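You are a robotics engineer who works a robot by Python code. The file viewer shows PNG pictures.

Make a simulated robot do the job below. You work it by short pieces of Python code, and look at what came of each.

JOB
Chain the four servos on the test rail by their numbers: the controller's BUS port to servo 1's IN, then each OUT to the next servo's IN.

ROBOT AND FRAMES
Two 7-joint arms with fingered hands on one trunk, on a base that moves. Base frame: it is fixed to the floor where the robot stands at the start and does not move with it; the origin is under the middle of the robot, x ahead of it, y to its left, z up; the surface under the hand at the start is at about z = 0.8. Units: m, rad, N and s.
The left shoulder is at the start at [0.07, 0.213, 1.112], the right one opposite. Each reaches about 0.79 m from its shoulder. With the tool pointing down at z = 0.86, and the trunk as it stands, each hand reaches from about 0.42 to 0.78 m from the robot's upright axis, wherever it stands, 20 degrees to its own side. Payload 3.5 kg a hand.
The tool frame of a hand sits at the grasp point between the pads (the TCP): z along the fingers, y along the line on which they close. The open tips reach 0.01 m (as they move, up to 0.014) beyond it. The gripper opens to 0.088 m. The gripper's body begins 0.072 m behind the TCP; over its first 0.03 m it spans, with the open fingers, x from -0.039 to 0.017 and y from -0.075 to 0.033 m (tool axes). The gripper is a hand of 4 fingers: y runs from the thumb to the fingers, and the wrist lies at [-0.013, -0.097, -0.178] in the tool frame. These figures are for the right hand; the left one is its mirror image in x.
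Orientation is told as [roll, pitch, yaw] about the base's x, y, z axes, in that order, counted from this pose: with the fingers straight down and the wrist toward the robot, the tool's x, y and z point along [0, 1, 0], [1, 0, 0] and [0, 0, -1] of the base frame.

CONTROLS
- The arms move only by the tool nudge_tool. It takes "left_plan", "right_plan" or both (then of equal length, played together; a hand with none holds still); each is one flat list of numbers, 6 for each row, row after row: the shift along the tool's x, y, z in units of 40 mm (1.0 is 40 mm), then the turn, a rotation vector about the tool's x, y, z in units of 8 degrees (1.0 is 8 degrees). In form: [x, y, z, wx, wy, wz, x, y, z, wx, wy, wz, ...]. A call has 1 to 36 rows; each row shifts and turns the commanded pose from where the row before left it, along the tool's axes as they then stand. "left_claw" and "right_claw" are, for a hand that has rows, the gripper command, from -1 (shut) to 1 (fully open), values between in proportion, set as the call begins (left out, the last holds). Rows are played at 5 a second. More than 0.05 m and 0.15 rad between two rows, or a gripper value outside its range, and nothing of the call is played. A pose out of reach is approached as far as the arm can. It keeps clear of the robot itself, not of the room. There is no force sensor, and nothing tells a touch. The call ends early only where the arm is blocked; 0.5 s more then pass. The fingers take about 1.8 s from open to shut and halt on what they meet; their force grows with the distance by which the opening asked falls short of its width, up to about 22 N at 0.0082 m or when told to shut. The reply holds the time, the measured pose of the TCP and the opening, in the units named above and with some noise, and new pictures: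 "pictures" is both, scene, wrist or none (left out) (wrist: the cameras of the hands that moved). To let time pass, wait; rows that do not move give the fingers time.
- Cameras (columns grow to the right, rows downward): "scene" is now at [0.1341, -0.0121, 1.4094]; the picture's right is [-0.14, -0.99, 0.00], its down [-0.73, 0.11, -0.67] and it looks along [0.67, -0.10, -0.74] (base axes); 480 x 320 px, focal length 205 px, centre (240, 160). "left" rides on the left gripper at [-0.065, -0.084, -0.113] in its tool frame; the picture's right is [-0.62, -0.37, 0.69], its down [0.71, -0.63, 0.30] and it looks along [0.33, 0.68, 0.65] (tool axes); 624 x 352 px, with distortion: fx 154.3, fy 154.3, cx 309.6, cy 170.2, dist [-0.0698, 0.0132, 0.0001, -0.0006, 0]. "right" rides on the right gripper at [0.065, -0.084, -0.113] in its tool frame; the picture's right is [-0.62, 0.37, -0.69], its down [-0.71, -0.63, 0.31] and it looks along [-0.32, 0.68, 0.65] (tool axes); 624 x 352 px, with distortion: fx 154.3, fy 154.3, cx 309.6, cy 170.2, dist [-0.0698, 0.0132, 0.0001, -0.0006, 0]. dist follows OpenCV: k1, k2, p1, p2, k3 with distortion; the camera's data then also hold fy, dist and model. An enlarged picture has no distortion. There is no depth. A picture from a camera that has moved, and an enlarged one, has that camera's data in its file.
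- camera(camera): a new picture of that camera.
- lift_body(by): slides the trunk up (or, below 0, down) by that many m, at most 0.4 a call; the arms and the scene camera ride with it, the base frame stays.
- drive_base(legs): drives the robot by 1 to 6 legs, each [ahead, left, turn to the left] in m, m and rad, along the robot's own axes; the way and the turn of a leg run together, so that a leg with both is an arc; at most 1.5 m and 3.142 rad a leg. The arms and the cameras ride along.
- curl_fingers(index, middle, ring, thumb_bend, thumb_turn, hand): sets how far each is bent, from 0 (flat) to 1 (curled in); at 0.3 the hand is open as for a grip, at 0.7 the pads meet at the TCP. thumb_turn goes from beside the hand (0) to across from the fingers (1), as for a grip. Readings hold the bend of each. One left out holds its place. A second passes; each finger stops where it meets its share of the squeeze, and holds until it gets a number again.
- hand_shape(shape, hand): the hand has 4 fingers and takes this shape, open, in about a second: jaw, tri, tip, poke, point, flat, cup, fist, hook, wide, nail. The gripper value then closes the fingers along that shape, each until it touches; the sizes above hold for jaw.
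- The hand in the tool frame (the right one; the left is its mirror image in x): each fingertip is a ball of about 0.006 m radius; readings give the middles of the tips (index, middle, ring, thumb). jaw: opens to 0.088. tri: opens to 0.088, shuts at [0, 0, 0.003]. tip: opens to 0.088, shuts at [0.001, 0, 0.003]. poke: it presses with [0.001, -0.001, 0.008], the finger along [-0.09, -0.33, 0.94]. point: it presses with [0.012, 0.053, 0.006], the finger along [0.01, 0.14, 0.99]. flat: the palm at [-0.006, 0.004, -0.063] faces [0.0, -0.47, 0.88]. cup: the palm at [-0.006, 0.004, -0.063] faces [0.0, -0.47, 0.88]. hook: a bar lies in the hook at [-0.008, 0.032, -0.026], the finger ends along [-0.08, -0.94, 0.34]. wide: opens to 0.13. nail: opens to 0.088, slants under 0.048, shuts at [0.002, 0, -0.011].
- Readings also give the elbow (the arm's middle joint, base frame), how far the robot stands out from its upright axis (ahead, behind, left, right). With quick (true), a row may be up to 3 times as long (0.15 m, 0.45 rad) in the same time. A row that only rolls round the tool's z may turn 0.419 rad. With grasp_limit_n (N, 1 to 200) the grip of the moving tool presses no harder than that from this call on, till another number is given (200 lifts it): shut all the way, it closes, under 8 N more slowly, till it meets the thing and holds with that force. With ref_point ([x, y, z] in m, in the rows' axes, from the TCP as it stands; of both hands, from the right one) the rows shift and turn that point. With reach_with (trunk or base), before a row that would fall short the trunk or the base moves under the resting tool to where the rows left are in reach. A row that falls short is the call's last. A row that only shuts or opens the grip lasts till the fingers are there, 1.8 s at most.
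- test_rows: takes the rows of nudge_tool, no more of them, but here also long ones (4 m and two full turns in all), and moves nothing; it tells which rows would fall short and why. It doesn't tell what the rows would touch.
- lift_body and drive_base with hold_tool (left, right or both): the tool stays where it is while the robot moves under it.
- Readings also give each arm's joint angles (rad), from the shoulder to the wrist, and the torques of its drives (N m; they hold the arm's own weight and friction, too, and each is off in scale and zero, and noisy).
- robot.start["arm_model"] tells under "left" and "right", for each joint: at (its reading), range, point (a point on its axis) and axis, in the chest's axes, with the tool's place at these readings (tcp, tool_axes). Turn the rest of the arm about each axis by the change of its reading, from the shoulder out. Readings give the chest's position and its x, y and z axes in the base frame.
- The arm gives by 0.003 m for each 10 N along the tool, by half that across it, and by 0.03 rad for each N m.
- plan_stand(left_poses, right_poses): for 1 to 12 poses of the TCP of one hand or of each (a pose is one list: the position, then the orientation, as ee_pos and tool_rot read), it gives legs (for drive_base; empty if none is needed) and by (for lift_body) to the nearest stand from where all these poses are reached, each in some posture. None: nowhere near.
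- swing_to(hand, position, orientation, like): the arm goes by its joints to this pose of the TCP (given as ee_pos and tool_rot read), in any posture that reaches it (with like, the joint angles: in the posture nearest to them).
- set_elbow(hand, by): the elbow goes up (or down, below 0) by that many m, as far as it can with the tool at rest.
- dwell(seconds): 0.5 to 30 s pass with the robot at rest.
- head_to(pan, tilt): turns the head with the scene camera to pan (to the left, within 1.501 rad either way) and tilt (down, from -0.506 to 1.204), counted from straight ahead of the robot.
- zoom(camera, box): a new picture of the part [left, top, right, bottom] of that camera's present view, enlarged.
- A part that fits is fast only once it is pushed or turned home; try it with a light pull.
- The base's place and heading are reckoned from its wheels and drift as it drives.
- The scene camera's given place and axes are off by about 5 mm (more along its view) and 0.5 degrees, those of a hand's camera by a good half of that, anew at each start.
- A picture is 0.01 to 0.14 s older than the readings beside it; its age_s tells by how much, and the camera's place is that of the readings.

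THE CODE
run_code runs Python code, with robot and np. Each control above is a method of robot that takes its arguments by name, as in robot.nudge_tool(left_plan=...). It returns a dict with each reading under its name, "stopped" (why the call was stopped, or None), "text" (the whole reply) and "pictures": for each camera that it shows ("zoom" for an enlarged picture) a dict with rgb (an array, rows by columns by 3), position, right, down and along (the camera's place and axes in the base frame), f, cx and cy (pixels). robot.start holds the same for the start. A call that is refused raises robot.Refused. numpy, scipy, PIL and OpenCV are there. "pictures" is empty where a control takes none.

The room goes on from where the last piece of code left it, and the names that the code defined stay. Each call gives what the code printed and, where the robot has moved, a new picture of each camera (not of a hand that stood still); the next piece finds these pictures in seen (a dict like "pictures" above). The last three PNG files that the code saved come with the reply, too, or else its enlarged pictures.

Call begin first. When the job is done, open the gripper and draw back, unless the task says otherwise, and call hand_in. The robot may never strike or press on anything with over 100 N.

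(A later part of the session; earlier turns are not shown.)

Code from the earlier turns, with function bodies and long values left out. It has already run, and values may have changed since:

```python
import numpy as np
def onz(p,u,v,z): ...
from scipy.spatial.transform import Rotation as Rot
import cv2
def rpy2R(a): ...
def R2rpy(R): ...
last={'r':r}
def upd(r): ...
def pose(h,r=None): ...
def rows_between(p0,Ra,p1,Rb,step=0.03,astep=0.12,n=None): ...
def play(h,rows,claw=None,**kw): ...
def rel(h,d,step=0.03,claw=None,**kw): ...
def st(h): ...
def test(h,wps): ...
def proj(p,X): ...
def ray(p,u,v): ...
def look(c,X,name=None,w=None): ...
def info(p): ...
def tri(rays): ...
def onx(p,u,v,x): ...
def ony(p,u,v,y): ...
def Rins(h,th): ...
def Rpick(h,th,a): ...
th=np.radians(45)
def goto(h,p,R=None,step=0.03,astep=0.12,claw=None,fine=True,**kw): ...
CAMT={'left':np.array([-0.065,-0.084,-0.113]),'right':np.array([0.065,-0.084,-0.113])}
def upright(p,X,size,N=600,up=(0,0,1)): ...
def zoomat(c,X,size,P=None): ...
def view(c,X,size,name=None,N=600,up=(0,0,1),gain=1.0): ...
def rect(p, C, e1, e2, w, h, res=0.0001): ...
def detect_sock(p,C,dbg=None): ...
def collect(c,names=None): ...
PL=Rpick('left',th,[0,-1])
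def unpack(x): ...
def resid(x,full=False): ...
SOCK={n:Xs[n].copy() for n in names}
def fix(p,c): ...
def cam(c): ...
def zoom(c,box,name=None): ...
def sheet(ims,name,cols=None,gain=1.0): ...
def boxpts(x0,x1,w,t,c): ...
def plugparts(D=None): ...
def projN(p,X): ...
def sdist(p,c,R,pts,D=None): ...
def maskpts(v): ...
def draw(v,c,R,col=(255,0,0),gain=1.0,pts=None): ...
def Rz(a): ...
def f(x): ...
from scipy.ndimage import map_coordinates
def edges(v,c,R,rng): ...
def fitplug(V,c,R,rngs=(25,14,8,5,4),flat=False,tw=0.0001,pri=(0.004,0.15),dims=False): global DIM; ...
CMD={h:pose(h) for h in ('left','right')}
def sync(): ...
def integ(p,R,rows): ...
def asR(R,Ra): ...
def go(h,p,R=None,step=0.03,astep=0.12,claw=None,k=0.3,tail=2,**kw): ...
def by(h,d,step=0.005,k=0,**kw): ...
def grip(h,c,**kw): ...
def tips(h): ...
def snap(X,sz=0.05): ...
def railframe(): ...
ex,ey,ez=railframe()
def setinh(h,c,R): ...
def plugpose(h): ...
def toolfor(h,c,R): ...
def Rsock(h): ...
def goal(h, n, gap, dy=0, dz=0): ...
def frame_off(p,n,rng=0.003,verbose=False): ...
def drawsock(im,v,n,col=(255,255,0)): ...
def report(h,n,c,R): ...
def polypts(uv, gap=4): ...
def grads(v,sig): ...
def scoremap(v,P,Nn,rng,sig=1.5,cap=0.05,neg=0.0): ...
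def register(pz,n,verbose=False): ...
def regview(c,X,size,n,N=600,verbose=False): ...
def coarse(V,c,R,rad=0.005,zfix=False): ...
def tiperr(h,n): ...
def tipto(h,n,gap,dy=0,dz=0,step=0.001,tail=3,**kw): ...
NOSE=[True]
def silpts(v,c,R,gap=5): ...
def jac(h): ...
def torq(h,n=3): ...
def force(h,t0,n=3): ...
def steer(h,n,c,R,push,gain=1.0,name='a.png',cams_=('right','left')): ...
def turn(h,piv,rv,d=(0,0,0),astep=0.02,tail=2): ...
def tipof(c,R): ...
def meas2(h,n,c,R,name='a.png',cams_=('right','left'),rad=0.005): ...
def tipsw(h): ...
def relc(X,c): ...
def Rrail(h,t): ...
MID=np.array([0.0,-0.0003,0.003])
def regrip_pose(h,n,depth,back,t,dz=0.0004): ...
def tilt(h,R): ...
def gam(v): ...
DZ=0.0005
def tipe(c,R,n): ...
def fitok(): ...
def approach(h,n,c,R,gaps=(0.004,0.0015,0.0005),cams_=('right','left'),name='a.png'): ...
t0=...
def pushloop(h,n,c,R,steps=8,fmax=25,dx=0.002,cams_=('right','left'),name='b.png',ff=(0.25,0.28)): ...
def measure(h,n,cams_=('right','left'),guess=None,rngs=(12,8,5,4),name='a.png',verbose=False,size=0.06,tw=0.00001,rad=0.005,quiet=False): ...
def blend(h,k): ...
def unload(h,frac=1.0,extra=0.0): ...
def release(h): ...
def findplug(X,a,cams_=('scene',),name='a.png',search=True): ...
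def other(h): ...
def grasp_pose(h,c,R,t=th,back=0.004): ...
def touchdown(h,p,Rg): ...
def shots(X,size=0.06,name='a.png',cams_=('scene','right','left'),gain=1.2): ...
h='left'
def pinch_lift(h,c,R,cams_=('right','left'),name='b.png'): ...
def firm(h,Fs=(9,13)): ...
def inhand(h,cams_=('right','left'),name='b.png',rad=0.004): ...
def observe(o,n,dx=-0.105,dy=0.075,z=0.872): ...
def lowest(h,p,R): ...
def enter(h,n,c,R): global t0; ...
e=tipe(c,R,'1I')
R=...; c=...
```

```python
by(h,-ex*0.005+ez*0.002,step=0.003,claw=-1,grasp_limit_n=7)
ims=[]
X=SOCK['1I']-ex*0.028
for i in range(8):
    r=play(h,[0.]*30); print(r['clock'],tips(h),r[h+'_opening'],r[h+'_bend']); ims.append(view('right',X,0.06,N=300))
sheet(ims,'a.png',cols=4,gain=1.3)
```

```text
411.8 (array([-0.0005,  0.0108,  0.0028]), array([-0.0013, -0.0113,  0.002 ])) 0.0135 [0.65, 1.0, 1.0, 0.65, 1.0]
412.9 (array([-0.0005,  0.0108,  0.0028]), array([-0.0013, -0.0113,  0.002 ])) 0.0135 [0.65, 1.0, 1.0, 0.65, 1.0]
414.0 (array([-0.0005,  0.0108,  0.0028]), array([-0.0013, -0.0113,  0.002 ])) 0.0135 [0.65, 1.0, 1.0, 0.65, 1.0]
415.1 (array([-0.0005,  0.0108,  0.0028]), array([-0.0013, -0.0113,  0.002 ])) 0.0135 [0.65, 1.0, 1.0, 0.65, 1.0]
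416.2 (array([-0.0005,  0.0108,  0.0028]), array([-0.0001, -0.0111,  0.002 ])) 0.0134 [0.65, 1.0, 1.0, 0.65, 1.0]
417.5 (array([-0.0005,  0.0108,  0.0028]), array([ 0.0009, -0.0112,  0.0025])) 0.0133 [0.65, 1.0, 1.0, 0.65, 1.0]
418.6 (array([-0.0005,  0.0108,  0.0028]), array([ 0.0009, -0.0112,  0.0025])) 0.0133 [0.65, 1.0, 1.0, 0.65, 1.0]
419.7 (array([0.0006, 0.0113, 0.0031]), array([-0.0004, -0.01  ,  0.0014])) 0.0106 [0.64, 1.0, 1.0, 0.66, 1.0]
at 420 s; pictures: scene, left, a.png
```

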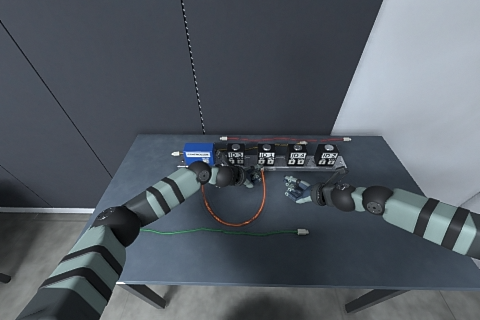

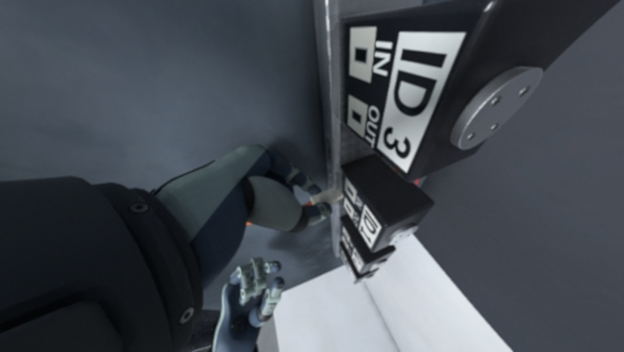

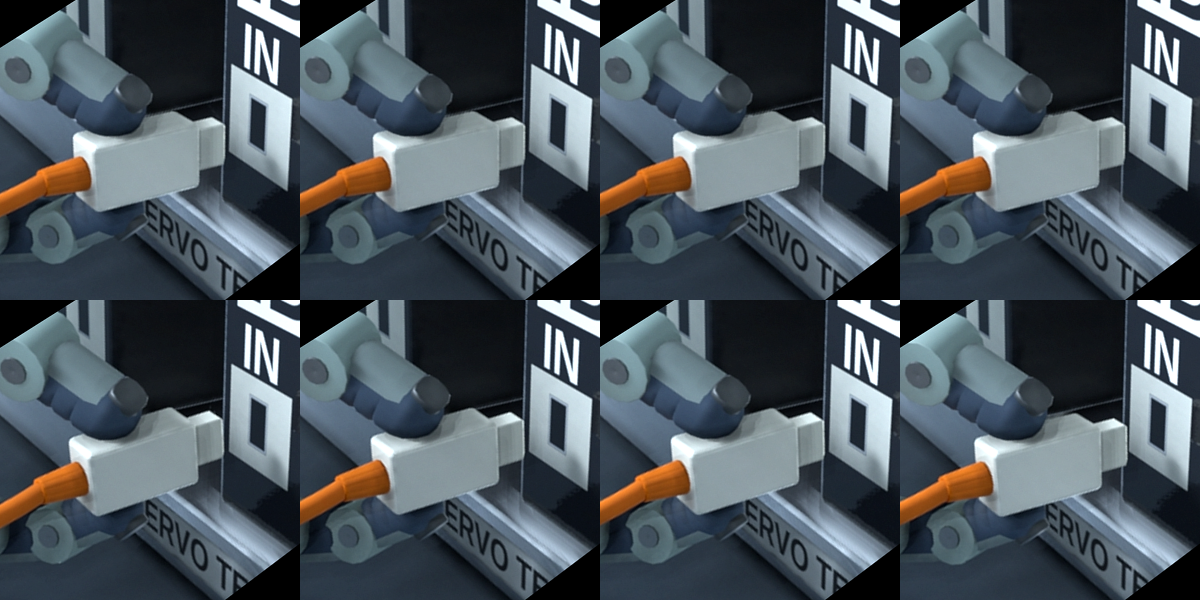

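```python
def Rnom(h):
    # plug orientation expected from the fingertips' line
    return plugpose(h)[1]
def measure_wide(h,n,c,R,name='a.png',cams_=('right','left'),rad=0.005):
    X=c+R[:,0]*0.010; V=[regview(k,X,0.06,n) for k in cams_]; best=None
    sg=1 if h=='right' else -1
    for a in (0,-5,5,-10,10,-15,15):
        Rn=Rot.from_rotvec(np.radians(a)*(ey*0.8+sg*ex*0.7)).as_matrix()@R
        cc=coarse(V,c,Rn,rad)
        if best is None or coarse.s>best[0]: best=(coarse.s,cc,Rn)
        if a==0 and coarse.s>0.48: break
    coarse.s=best[0]; c,R=fitplug(V,best[1],best[2],rngs=(16,10,6,4),tw=0.00001); report(h,n,c,R); measure.V=V
    if not fitok() or best[0]<0.33: print('  q',fitplug.q,'coarse %.2f'%coarse.s,'reg',[v['sc'] for v in V])
    sheet([drawsock(im,v,n) for im,v in zip(fitplug.ims,V)],name)
    return c,R
grip(h,-1,grasp_limit_n=5); play(h,[0.]*30); NOSE[0]=True
c,R=measure_wide(h,'1I',SOCK['1I']-ex*0.03,Rsock(h)); print(tips(h),last['r']['clock'])
for i in range(3):
    play(h,[0.]*60); c,R=measure_wide(h,'1I',c,R,name='b.png'); print(tips(h),last['r']['clock'])
```

```text
tip gap 8.79 dy -0.31 dz -1.16 mm | roll -1.3 pitch 0.3 yaw 0.8 deg
(array([0.0006, 0.0113, 0.0031]), array([-0.0007, -0.0116,  0.003 ])) 421.5
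tip gap 9.08 dy -0.37 dz -1.12 mm | roll -1.0 pitch 0.3 yaw 0.9 deg
(array([0.0006, 0.0113, 0.0031]), array([-0.0007, -0.0116,  0.003 ])) 423.6
tip gap 9.07 dy -0.32 dz -0.74 mm | roll -0.6 pitch -1.0 yaw 0.7 deg
(array([0.0006, 0.0113, 0.0031]), array([-0.0004, -0.0107,  0.0024])) 425.7
tip gap 9.36 dy -0.29 dz -0.74 mm | roll -0.3 pitch -1.0 yaw 0.7 deg
(array([0.0006, 0.0113, 0.0031]), array([-0.0004, -0.0107,  0.0024])) 427.8
at 428 s; pictures: scene, a.png, b.png
```

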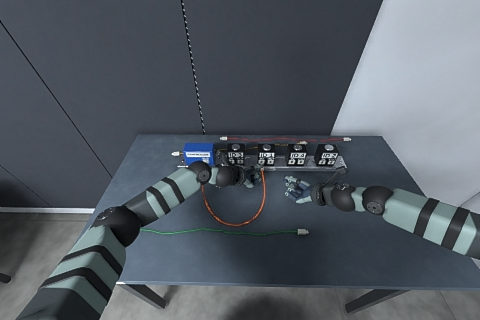

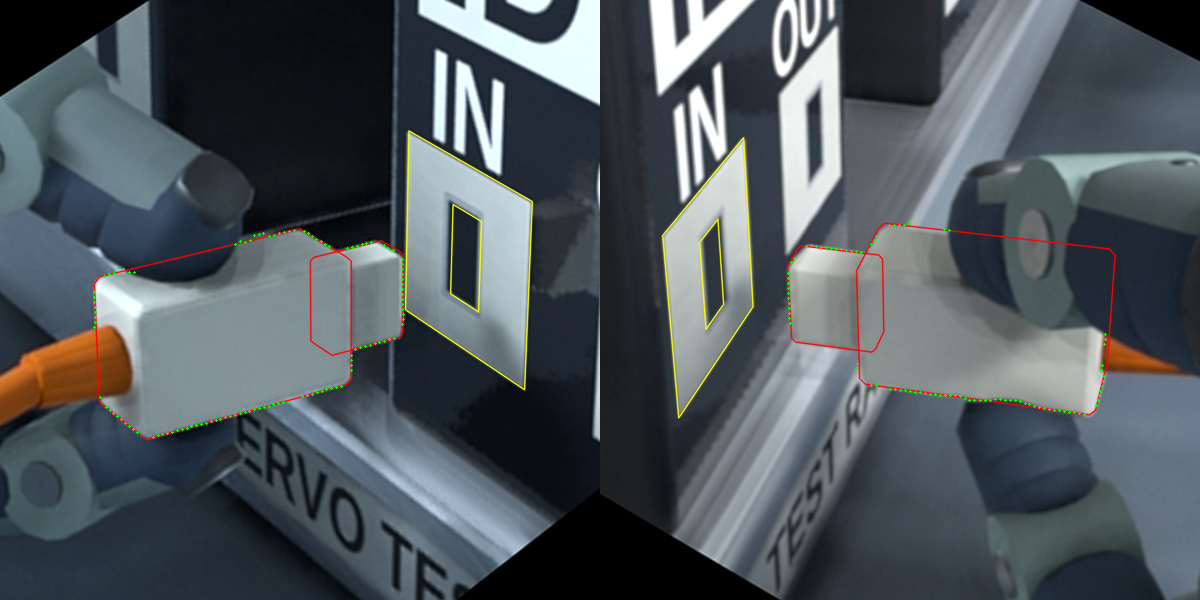

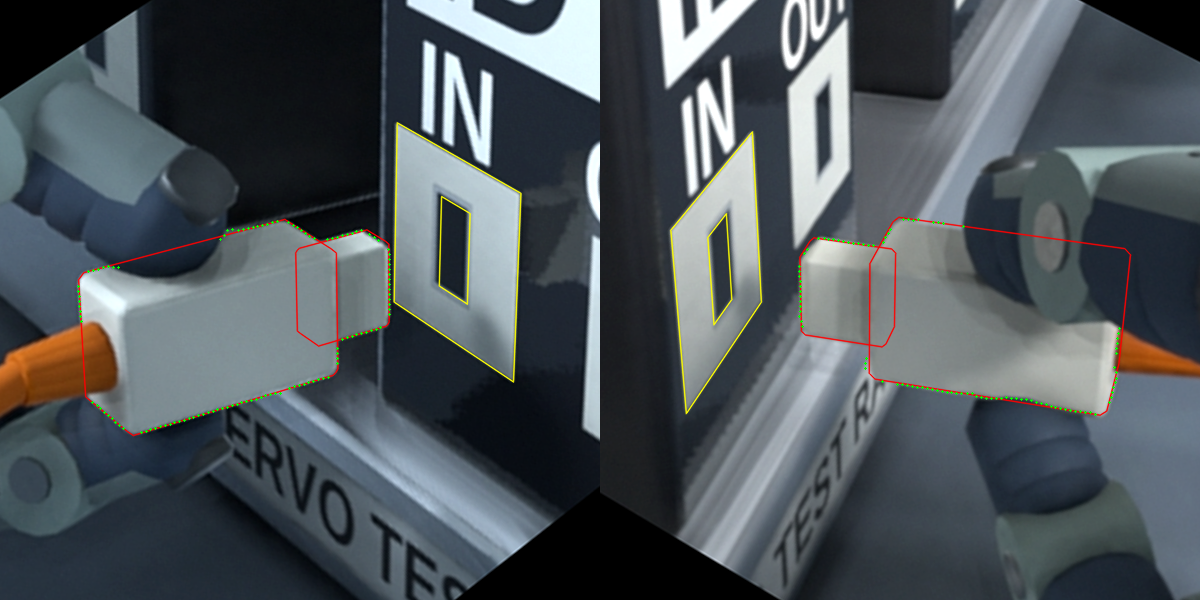

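```python
def enter(h,n,c,R,depth=0.0028):
    global t0
    setinh(h,c,R); t0=torq(h,1); NOSE[0]=False
    tipto(h,n,-depth,dz=DZ,step=0.002,tail=2); print('F',force(h,t0,2),end=' ')
    return measure(h,n,guess=(c+ex*0.002,R),rngs=(12,8,5,4),rad=0.003,name='a.png',quiet=True)
c,R,ok=approach(h,'1I',c,R,gaps=(0.003,0.0008),name='b.png')
if ok: c,R=enter(h,'1I',c,R)
```

```text
tip gap 2.39 dy -0.23 dz 1.29 mm | roll -0.0 pitch 0.1 yaw -0.2 deg
  q [(120, 0.46), (94, 0.98)] coarse 0.58 reg [0.85, 0.84] off 0.39
tip gap 1.41 dy -0.23 dz 0.43 mm | roll -0.5 pitch 0.1 yaw -0.0 deg
  q [(119, 0.47), (93, 0.92)] coarse 0.60 reg [0.85, 0.82] off 0.15
F [ 2.4 -0.6 -0.9] tip gap -0.65 dy 0.02 dz 0.30 mm | roll -0.3 pitch -0.2 yaw -2.0 deg
at 432 s; pictures: scene, left, b.png, a.png
```

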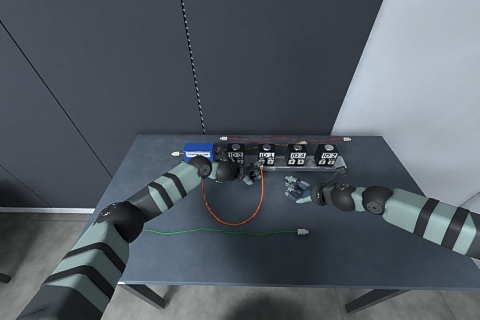

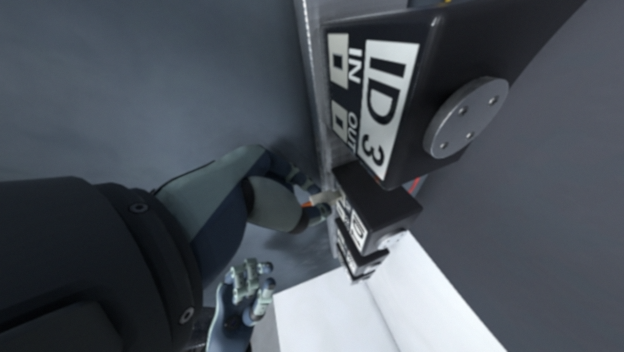

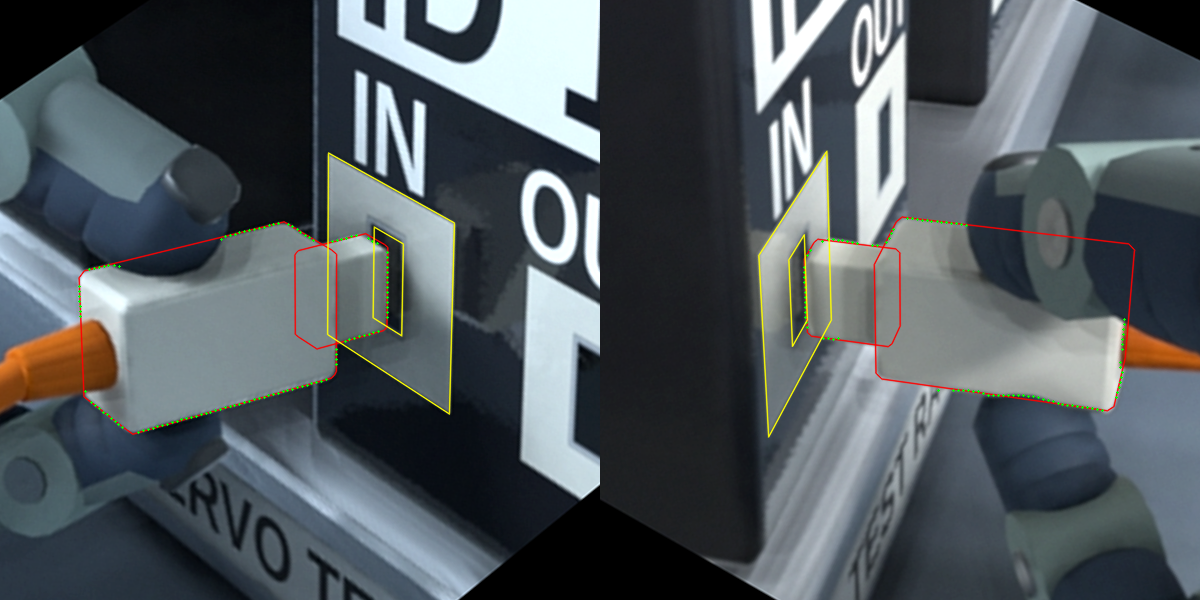

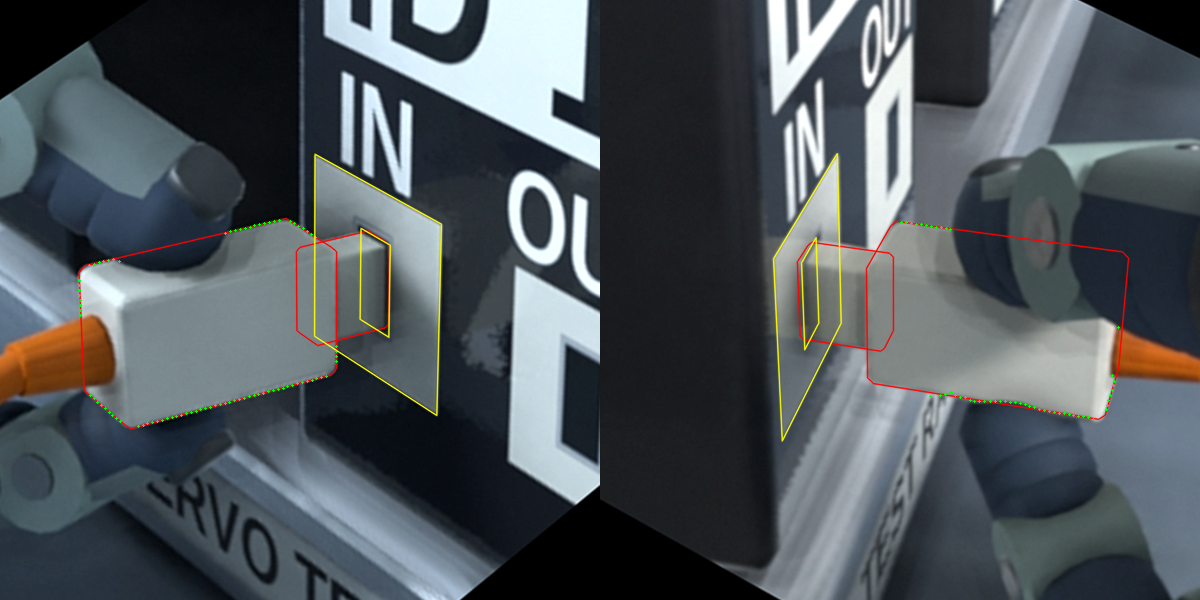

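```python
def pushloop(h,n,c,R,steps=8,fmax=25,dx=0.002,cams_=('right','left'),name='b.png',ff=(0.25,0.28),grips=(10,15,22)):
    sg=1 if h=='right' else -1; NOSE[0]=False; prev=tipe(c,R,n)[0]; moving=0
    for i in range(steps):
        d=tipof(c,R)-c; lat=ey*(d@ey)+ez*(d@ez); L=np.linalg.norm(lat)
        if L>0.0015: lat*=0.0015/L
        step=dx if tilt(h,R)<5.5 else dx*0.4
        kw=dict(claw=-1,grasp_limit_n=grips[i]) if i<len(grips) else {}
        by(h,ex*step+(1-moving)*step*(-sg*ff[0]*ey+ff[1]*ez)+0.8*lat,step=0.003,tail=2,**kw); F=force(h,t0,2); print('F',F,tips(h)[1],end=' ')
        Rn=Rot.from_rotvec(0.3*Rot.from_matrix(Rsock(h)@R.T).as_rotvec()).as_matrix()@R
        c,R=measure(h,n,cams_=cams_,guess=(c+ex*0.002,Rn),rngs=(16,10,6,4),rad=0.0044,size=0.06,name=name,quiet=True)
        dep=tipe(c,R,n)[0]; moving=float(np.clip((dep-prev)/step,0,1)); prev=dep
        if not fitok() or tilt(h,R)>10 or F[0]>fmax or dep>0.0072: break
    return c,R
c,R=pushloop(h,'1I',c,R,steps=9)
```

```text
F [ 3.8 -1.1 -0.3] [ 0.0001 -0.0097  0.0025] tip gap -1.25 dy 0.20 dz 0.30 mm | roll -2.1 pitch 1.0 yaw -3.0 deg
F [ 1.  -1.2 -0.9] [0.0058 0.001  0.0003] tip gap -6.35 dy 1.87 dz -2.56 mm | roll -4.5 pitch 0.5 yaw -11.1 deg
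  q [(22, 0.8), (32, 0.97)] coarse 0.12 reg [0.77, 0.64] off 0.0
at 435 s; pictures: scene, right, left, b.png
```

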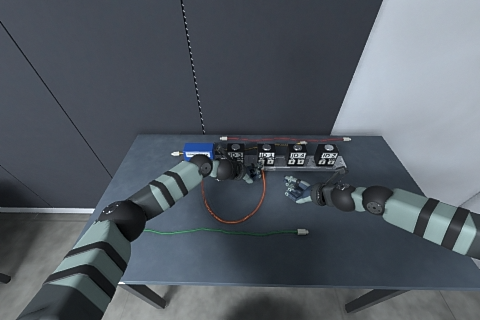

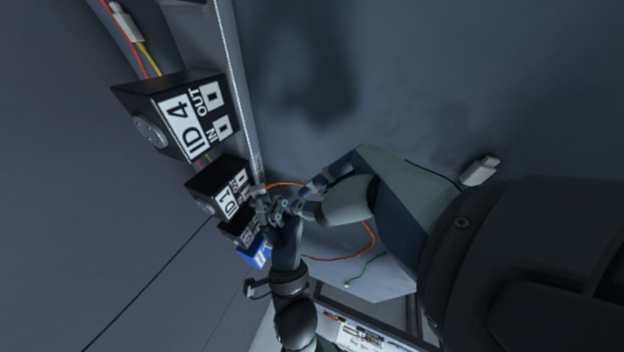

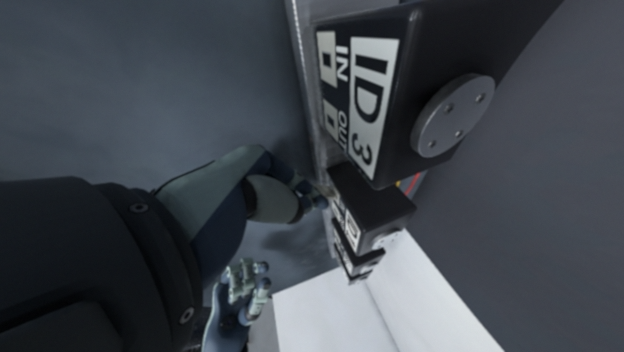

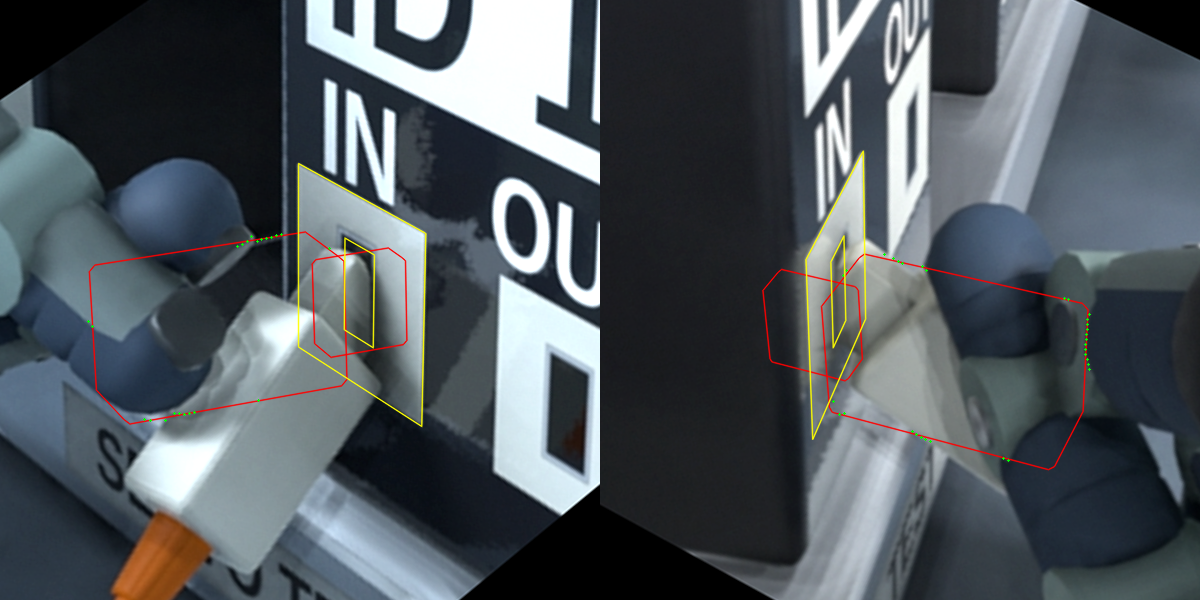

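```python
X=SOCK['1I']-ex*0.02-ez*0.008
V=shots(X,0.10,'a.png',gain=1.4); print(tips(h),last['r']['left_bend'],[relc(t,SOCK['1I']) for t in tipsw(h)])
```

```text
(array([-0.0026, -0.0029,  0.0011]), array([0.0058, 0.001 , 0.0003])) [0.73, 0.95, 0.97, 0.7, 1.0] [array([-16.3,   6.1,   4.8]), array([-23.6,   1.4,   1.2])]
at 435 s; pictures: a.png
```

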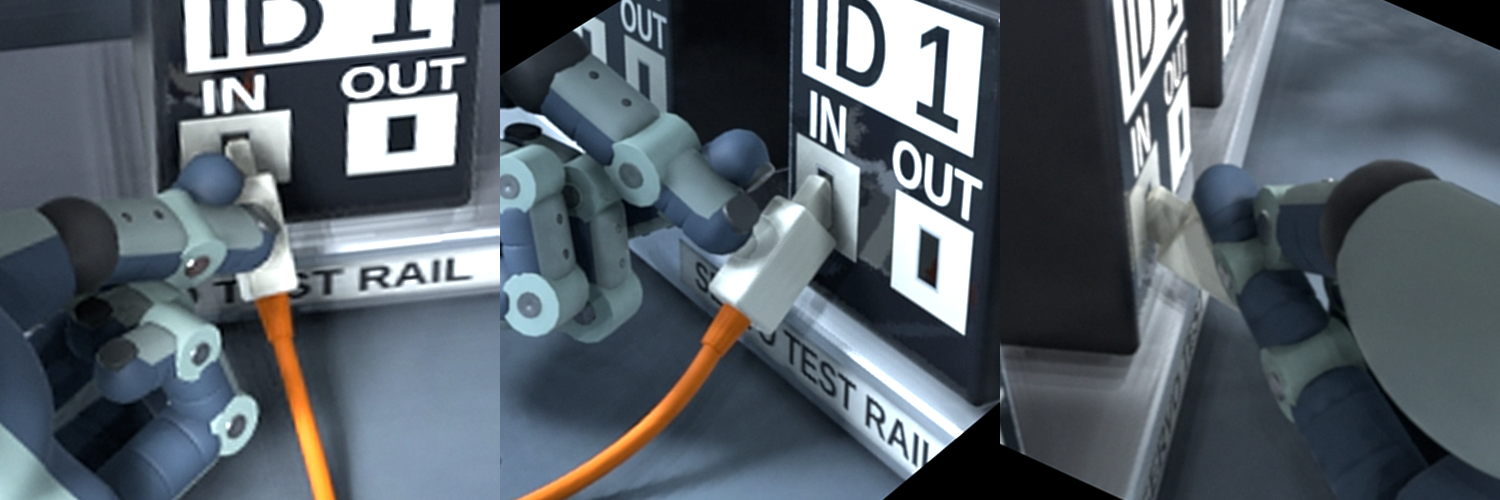

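```python
by(h,ey*0.012-ex*0.008+ez*0.006,step=0.003)
by(h,ey*0.015-ex*0.02+ez*0.02,step=0.006,k=0.4)
grip(h,-0.5,grasp_limit_n=6)
V=shots(X,0.10,'a.png',gain=1.4); print(tips(h),last['r']['left_bend'])
```

```text
(array([-0.0001,  0.0177,  0.0028]), array([-0.0003, -0.0167,  0.0024])) [0.59, 0.93, 0.95, 0.61, 1.0]
at 439 s; pictures: scene, right, left, a.png
```

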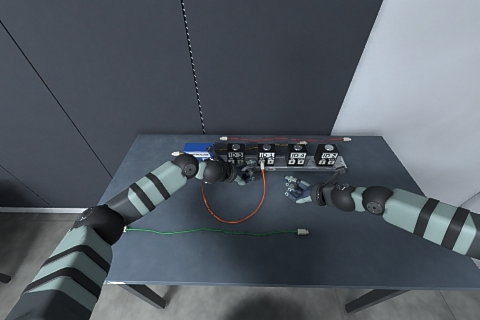

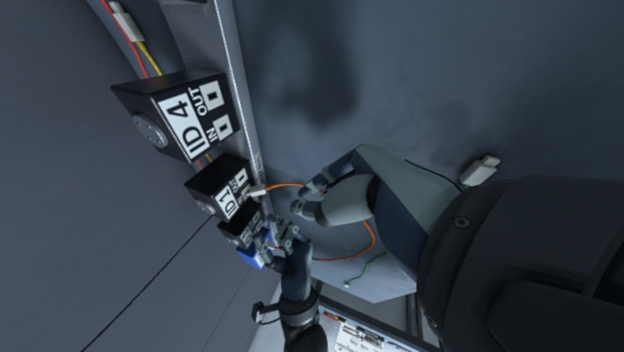

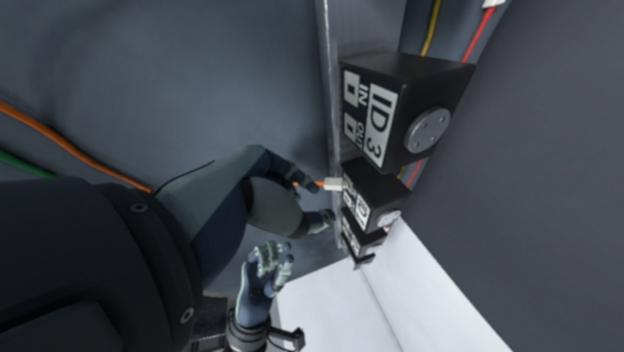

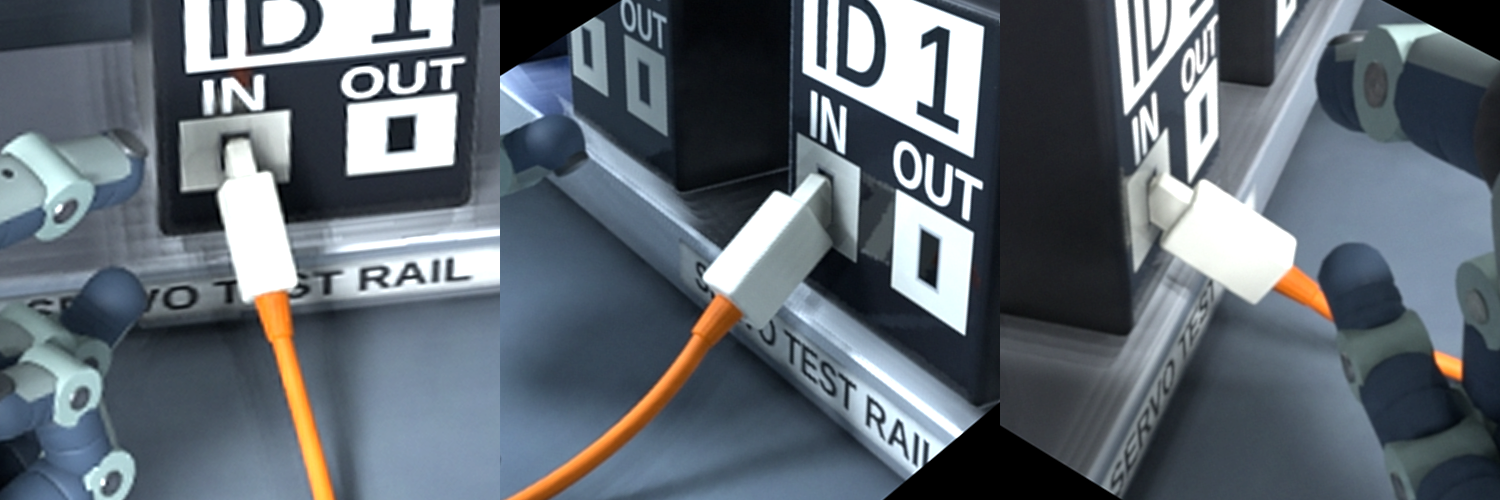

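```python
NOSE[0]=False
Rg_=Rot.from_rotvec(np.radians(5)*ez).as_matrix()@Rot.from_rotvec(np.radians(-25)*ey).as_matrix()@Rsock(h)
cg=SOCK['1I']+ex*0.0005-Rg_[:,0]*0.020
c,R=measure(h,'1I',guess=(cg,Rg_),rngs=(25,16,10,6,4),rad=0.004,name='a.png'); print(relc(c,SOCK['1I']))
# rail front edge
v=view('right',SOCK['1O']-ex*0.008-ez*0.02,0.08); v2=view('scene',SOCK['1O']-ex*0.008-ez*0.02,0.08)
ims=[]
for vv in (v,v2):
    im=vv['rgb'].copy()
    for (a,b,col) in ((0.008,0.021,(255,0,0)),(0.0,0.021,(0,255,0)),(0.008,0.046,(255,255,0))):
        q=np.array([SOCK['1O']-ex*a-ez*b+ey*s for s in (-0.04,0.04)]); cv2.polylines(im,[np.round(projN(vv,q)).astype(np.int32)],False,col,1)
    ims.append(im)
sheet(ims,'b.png')
```

```text
tip gap -0.80 dy 0.14 dz 1.94 mm | roll -0.6 pitch -35.0 yaw 7.4 deg
  q [(100, 0.11), (116, 0.49)] coarse 0.35 reg [0.77, 0.82] off 0.0
[-15.3  -2.3  -9.4]
at 439 s; pictures: a.png, b.png
```

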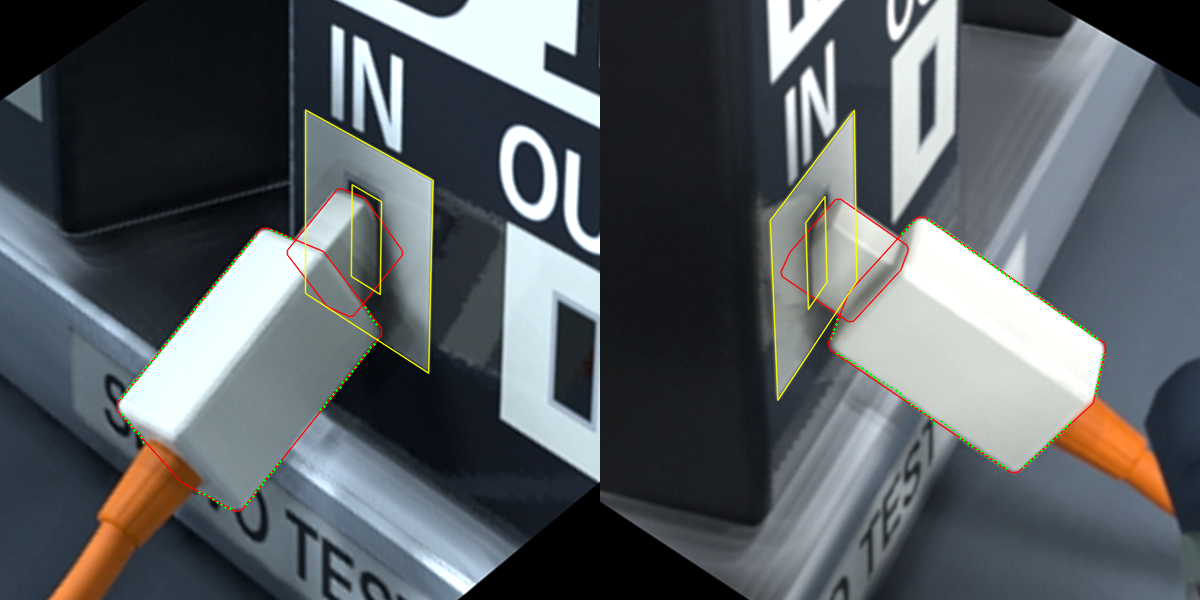

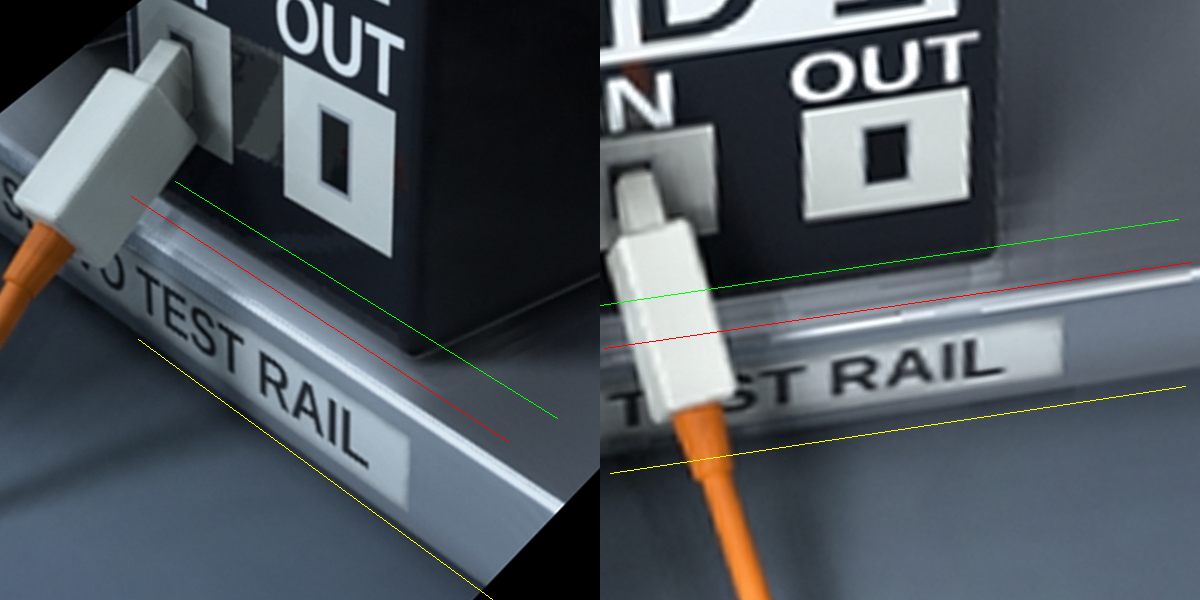

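```python
Xc=c-R[:,0]*0.035
Vc=[view(k,Xc,0.08) for k in ('right','scene','left')]
def colmask(v,col):
    im=v['rgb'].astype(int); r_,g_,b_=im[...,0],im[...,1],im[...,2]
    if col=='orange': return (r_>1.45*g_)&(g_>1.3*b_)&(r_>70)
    if col=='green': return (g_>1.6*r_)&(g_>1.2*b_)&(g_>45)
    if col=='yellow': return (r_>2*b_)&(g_>1.8*b_)&(g_>0.7*r_)&(r_>55)
    if col=='red': return (r_>2*g_)&(r_>1.8*b_)&(r_>70)
def cable_at(V,col,X,n,rad=0.015):
    # cable centre in the plane through X with normal n
    n=np.array(n,float); e1=np.cross(n,ez); e1/=np.linalg.norm(e1); e2=np.cross(n,e1); g=np.arange(-rad,rad,0.0003)
    G=np.array([X+a*e1+b*e2 for a in g for b in g]); s=np.zeros(len(G))
    for v in V:
        D=cv2.distanceTransform(colmask(v,col).astype(np.uint8),cv2.DIST_L2,3); uv=projN(v,G); s+=map_coordinates(D,[uv[:,1],uv[:,0]],order=1)
    return G[np.argmax(s)],s.max()
for d in (0.028,0.036,0.044,0.052):
    q,s_=cable_at(Vc[:2],'orange',SOCK['1I']-ex*(d+0.004)-ez*0.025-ey*0.005,ex); print(q.round(4),relc(q,SOCK['1I']),round(s_,1))
sheet(Vc,'a.png',gain=1.3)
qc,_=cable_at(Vc[:2],'orange',SOCK['1I']-ex*0.040-ez*0.025-ey*0.005,ex)
Rc_=Rot.from_rotvec(-np.radians(35)*ey).as_matrix()@rpy2R([0,0,np.pi/2]); print(Rc_.round(2),qc+Rc_@CAMT['right'])
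print(test('right',[([0.78,-0.35,0.93],CMD['right'][1]),([0.78,-0.35,0.93],[0,0,0.5]),(qc+[-0.03,0,0.07],Rc_),(qc,Rc_),([0.76,-0.30,0.86],Rc_),([0.72,-0.38,0.83],[0,0,0])]))
```

```text
[ 0.8574 -0.2415  0.8256] [-32.   -4.4 -20.5] 40.0
[ 0.8494 -0.2431  0.819 ] [-40.   -6.2 -27.1] 29.6
[ 0.8414 -0.2442  0.8139] [-48.   -7.4 -32.2] 28.8
[ 0.8333 -0.2452  0.81  ] [-56.   -8.6 -36.1] 27.4
[[-0.82  0.    0.57]
 [-0.    1.   -0.01]
 [-0.57 -0.01 -0.82]] [ 0.73104273 -0.32613498  0.87515189]
every row is in reach
right fingertips at the last pose, as now bent (base frame): [[0.73, -0.379, 0.826], [0.719, -0.387, 0.87], [0.716, -0.401, 0.877], [0.713, -0.38, 0.827]]
at 439 s; pictures: scene, a.png
```

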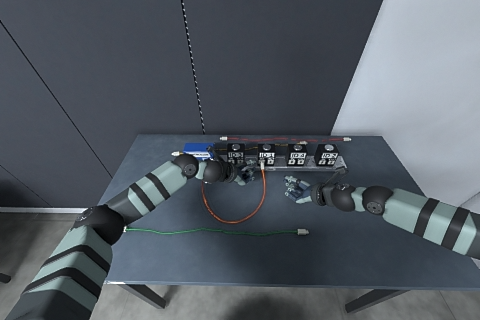

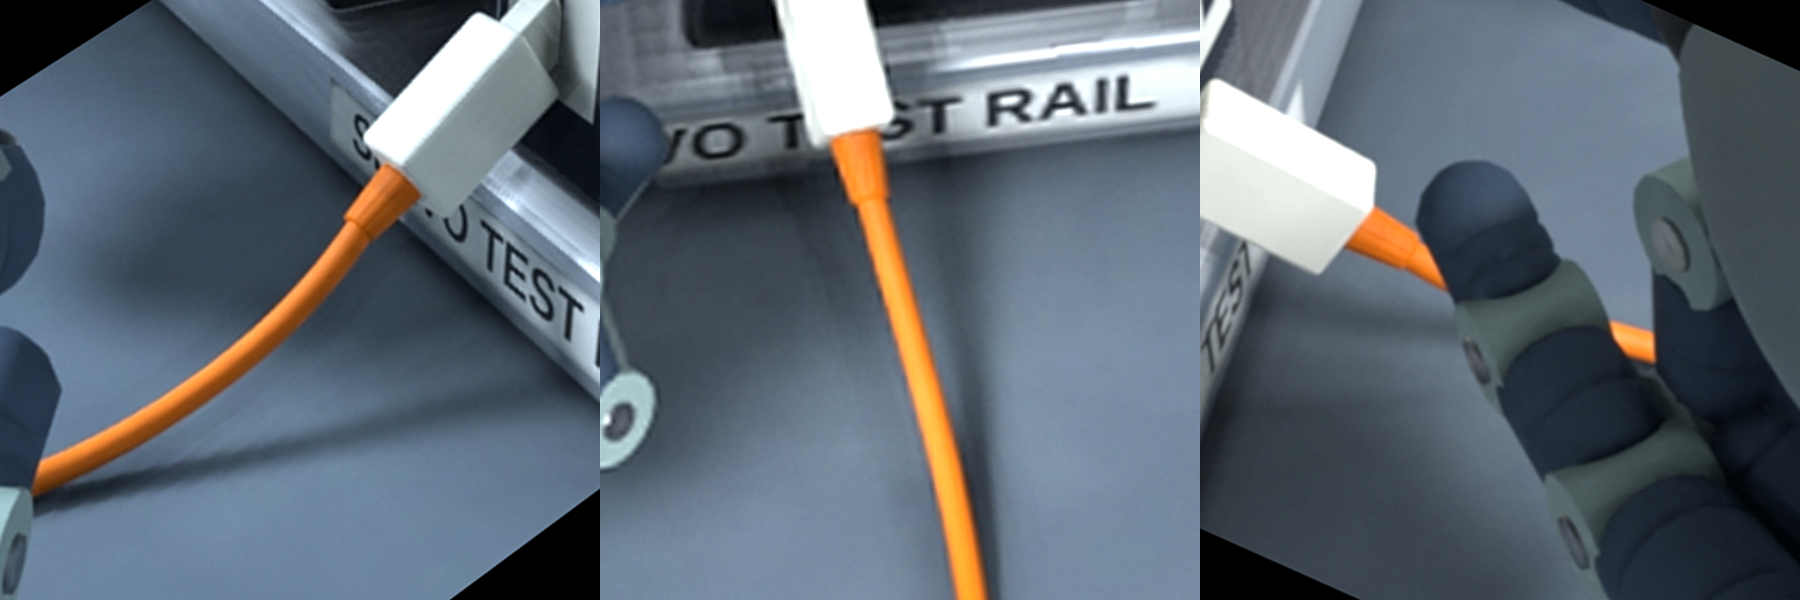

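```python
cH,RH=c,R
go('left',[0.80,-0.14,0.90],Rrail('left',th),step=0.015)
h='right'
yaw=np.arctan2(RH[1,0],RH[0,0]); print(np.degrees(yaw))
Rc_=Rz(yaw)@Rot.from_rotvec([0,-np.radians(45),0]).as_matrix()@rpy2R([0,0,np.pi/2])
g=cH-RH[:,0]*0.006; pg=g-Rc_@MID
print(pg,pg+Rc_@CAMT['right'],pg+Rc_@np.array([-0.039,0.02,-0.025]))
go(h,[0.78,-0.36,0.94]); go(h,[0.78,-0.36,0.94],[0,0,0.5],claw=-0.5)
go(h,pg+[-0.04,0,0.07],Rc_); go(h,pg+[-0.015,0,0.022],Rc_,step=0.01,k=0.5); st(h); print(go.e)
V=shots(g,0.10,'a.png',gain=1.4)
```

```text
7.673903599019047
[ 0.86712387 -0.24039675  0.8353579 ] [ 0.75360302 -0.34045182  0.86929903] [ 0.87426401 -0.21925394  0.88061274]
right [0.8516, -0.2401, 0.8576] [-0.787, 0.005, 1.705] open 0.0185 q [1.826, 0.518, 0.764, 1.447, -0.079, -0.176, -2.368] elb [0.5397, -0.492, 1.1507]
(array([-0.00052387,  0.00029675,  0.0002421 ]), array([-0.00474102, -0.0022558 ,  0.00027279]))
at 454 s; pictures: scene, right, left, a.png
```

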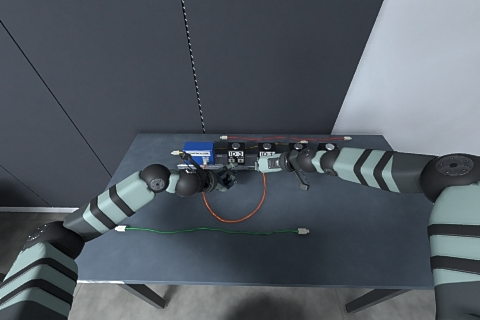

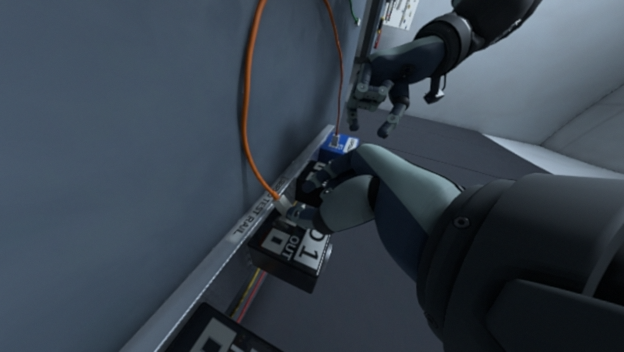

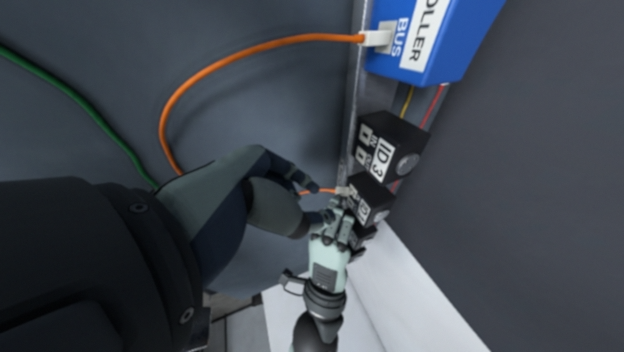

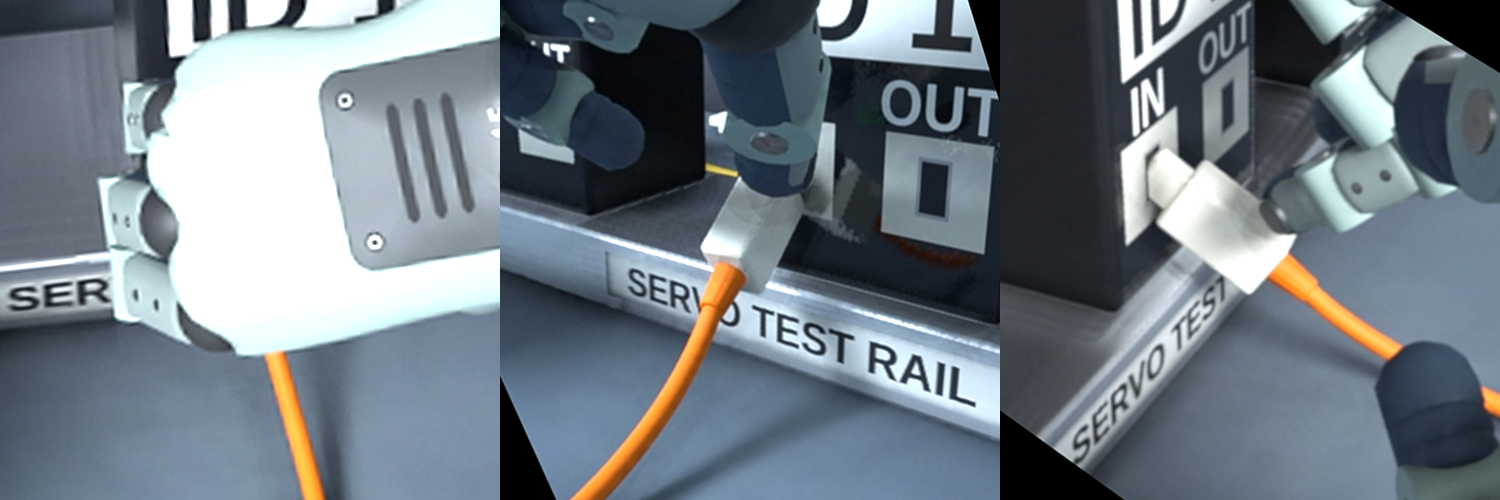

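```python
t0=torq(h,2)
go(h,pg,Rc_,step=0.005,k=0); print('F',force(h,t0,2),go.e)
Va=[view(k,g,0.07,N=400) for k in ('right','left')]
grip(h,-0.7,grasp_limit_n=5); grip(h,-1,grasp_limit_n=5); play(h,[0.]*18); print(tips(h),last['r']['right_opening'],'F',force(h,t0,2))
Vb=[view(k,g,0.07,N=400) for k in ('right','left')]
by(h,-ex*0.006-ez*0.001,step=0.002); print('F',force(h,t0,2))
by(h,-ex*0.012+ez*0.004,step=0.003); print(tips(h),last['r']['right_opening'],'F',force(h,t0,2))
Vd=[view(k,g-ex*0.018,0.07,N=400) for k in ('right','left')]
sheet([Va[0],Vb[0],Vd[0],Va[1],Vb[1],Vd[1]],'a.png',cols=3,gain=1.4)
```

```text
F [ 0.  -0.2  0.1] (array([ 3.76131554e-04,  9.67537963e-05, -1.75790399e-03]), array([ 0.00219617, -0.00132013,  0.00026719]))
(array([0.0022, 0.0073, 0.0032]), array([ 0.    , -0.0106,  0.0029])) 0.0031 F [-0.6  0.1 -0.3]
F [-0.3 -0.2  0.3]
(array([0.0022, 0.0073, 0.0032]), array([ 0.0006, -0.0099,  0.0031])) 0.0031 F [ 0.6  0.8 -0.7]
at 463 s; pictures: scene, right, a.png
```

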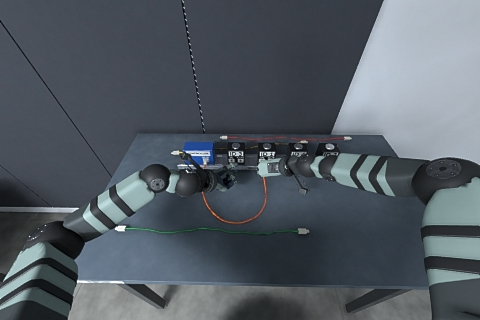

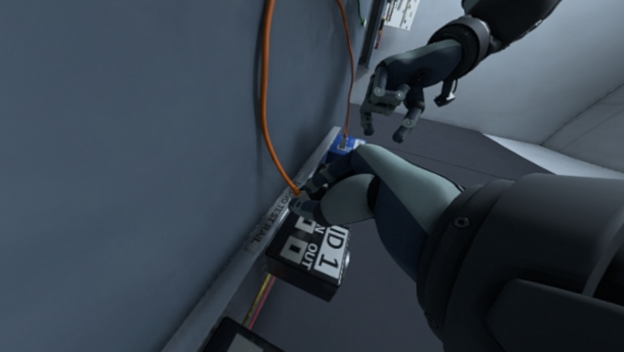

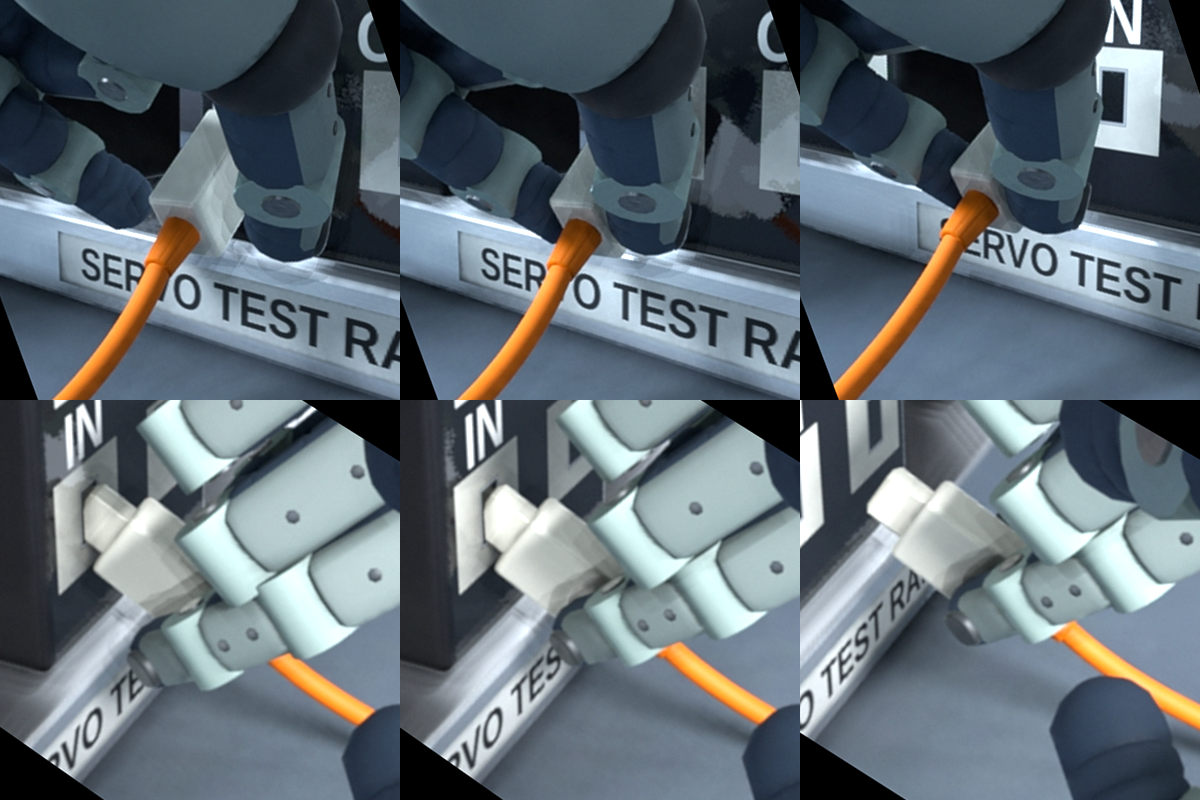

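```python
go('left',[0.76,-0.08,0.95],Rrail('left',th),step=0.02)
Rl0=rpy2R([-np.radians(10),0,0]); Rl1=Rot.from_rotvec([0,-np.radians(45),0]).as_matrix()@Rl0
print(test(h,[([0.81,-0.26,0.87],CMD[h][1]),([0.73,-0.40,0.87],Rl0),([0.73,-0.40,0.85],Rl1),([0.73,-0.40,0.82],Rl1)]))
go(h,[0.81,-0.26,0.87],step=0.012); go(h,[0.73,-0.40,0.87],Rl0,step=0.012,astep=0.08); go(h,[0.73,-0.41,0.85],Rl1,step=0.012,astep=0.08); st(h)
go('left',[0.76,-0.15,0.95],Rrail('left',th)); go('left',[0.74,-0.25,0.88],PL)
V=shots(np.array([0.73,-0.41,0.84]),0.14,'a.png',gain=1.4)
```

```text
every row is in reach
right fingertips at the last pose, as now bent (base frame): [[0.739, -0.4, 0.823], [0.695, -0.4, 0.853], [0.688, -0.412, 0.857], [0.726, -0.4, 0.811]]
right [0.73, -0.4097, 0.8506] [-0.174, -0.783, -0.001] open 0.0026 q [1.908, -0.106, -0.351, 2.149, -0.817, 1.653, -0.56] elb [0.5638, -0.3427, 1.1792]
at 480 s; pictures: scene, right, left, a.png
```

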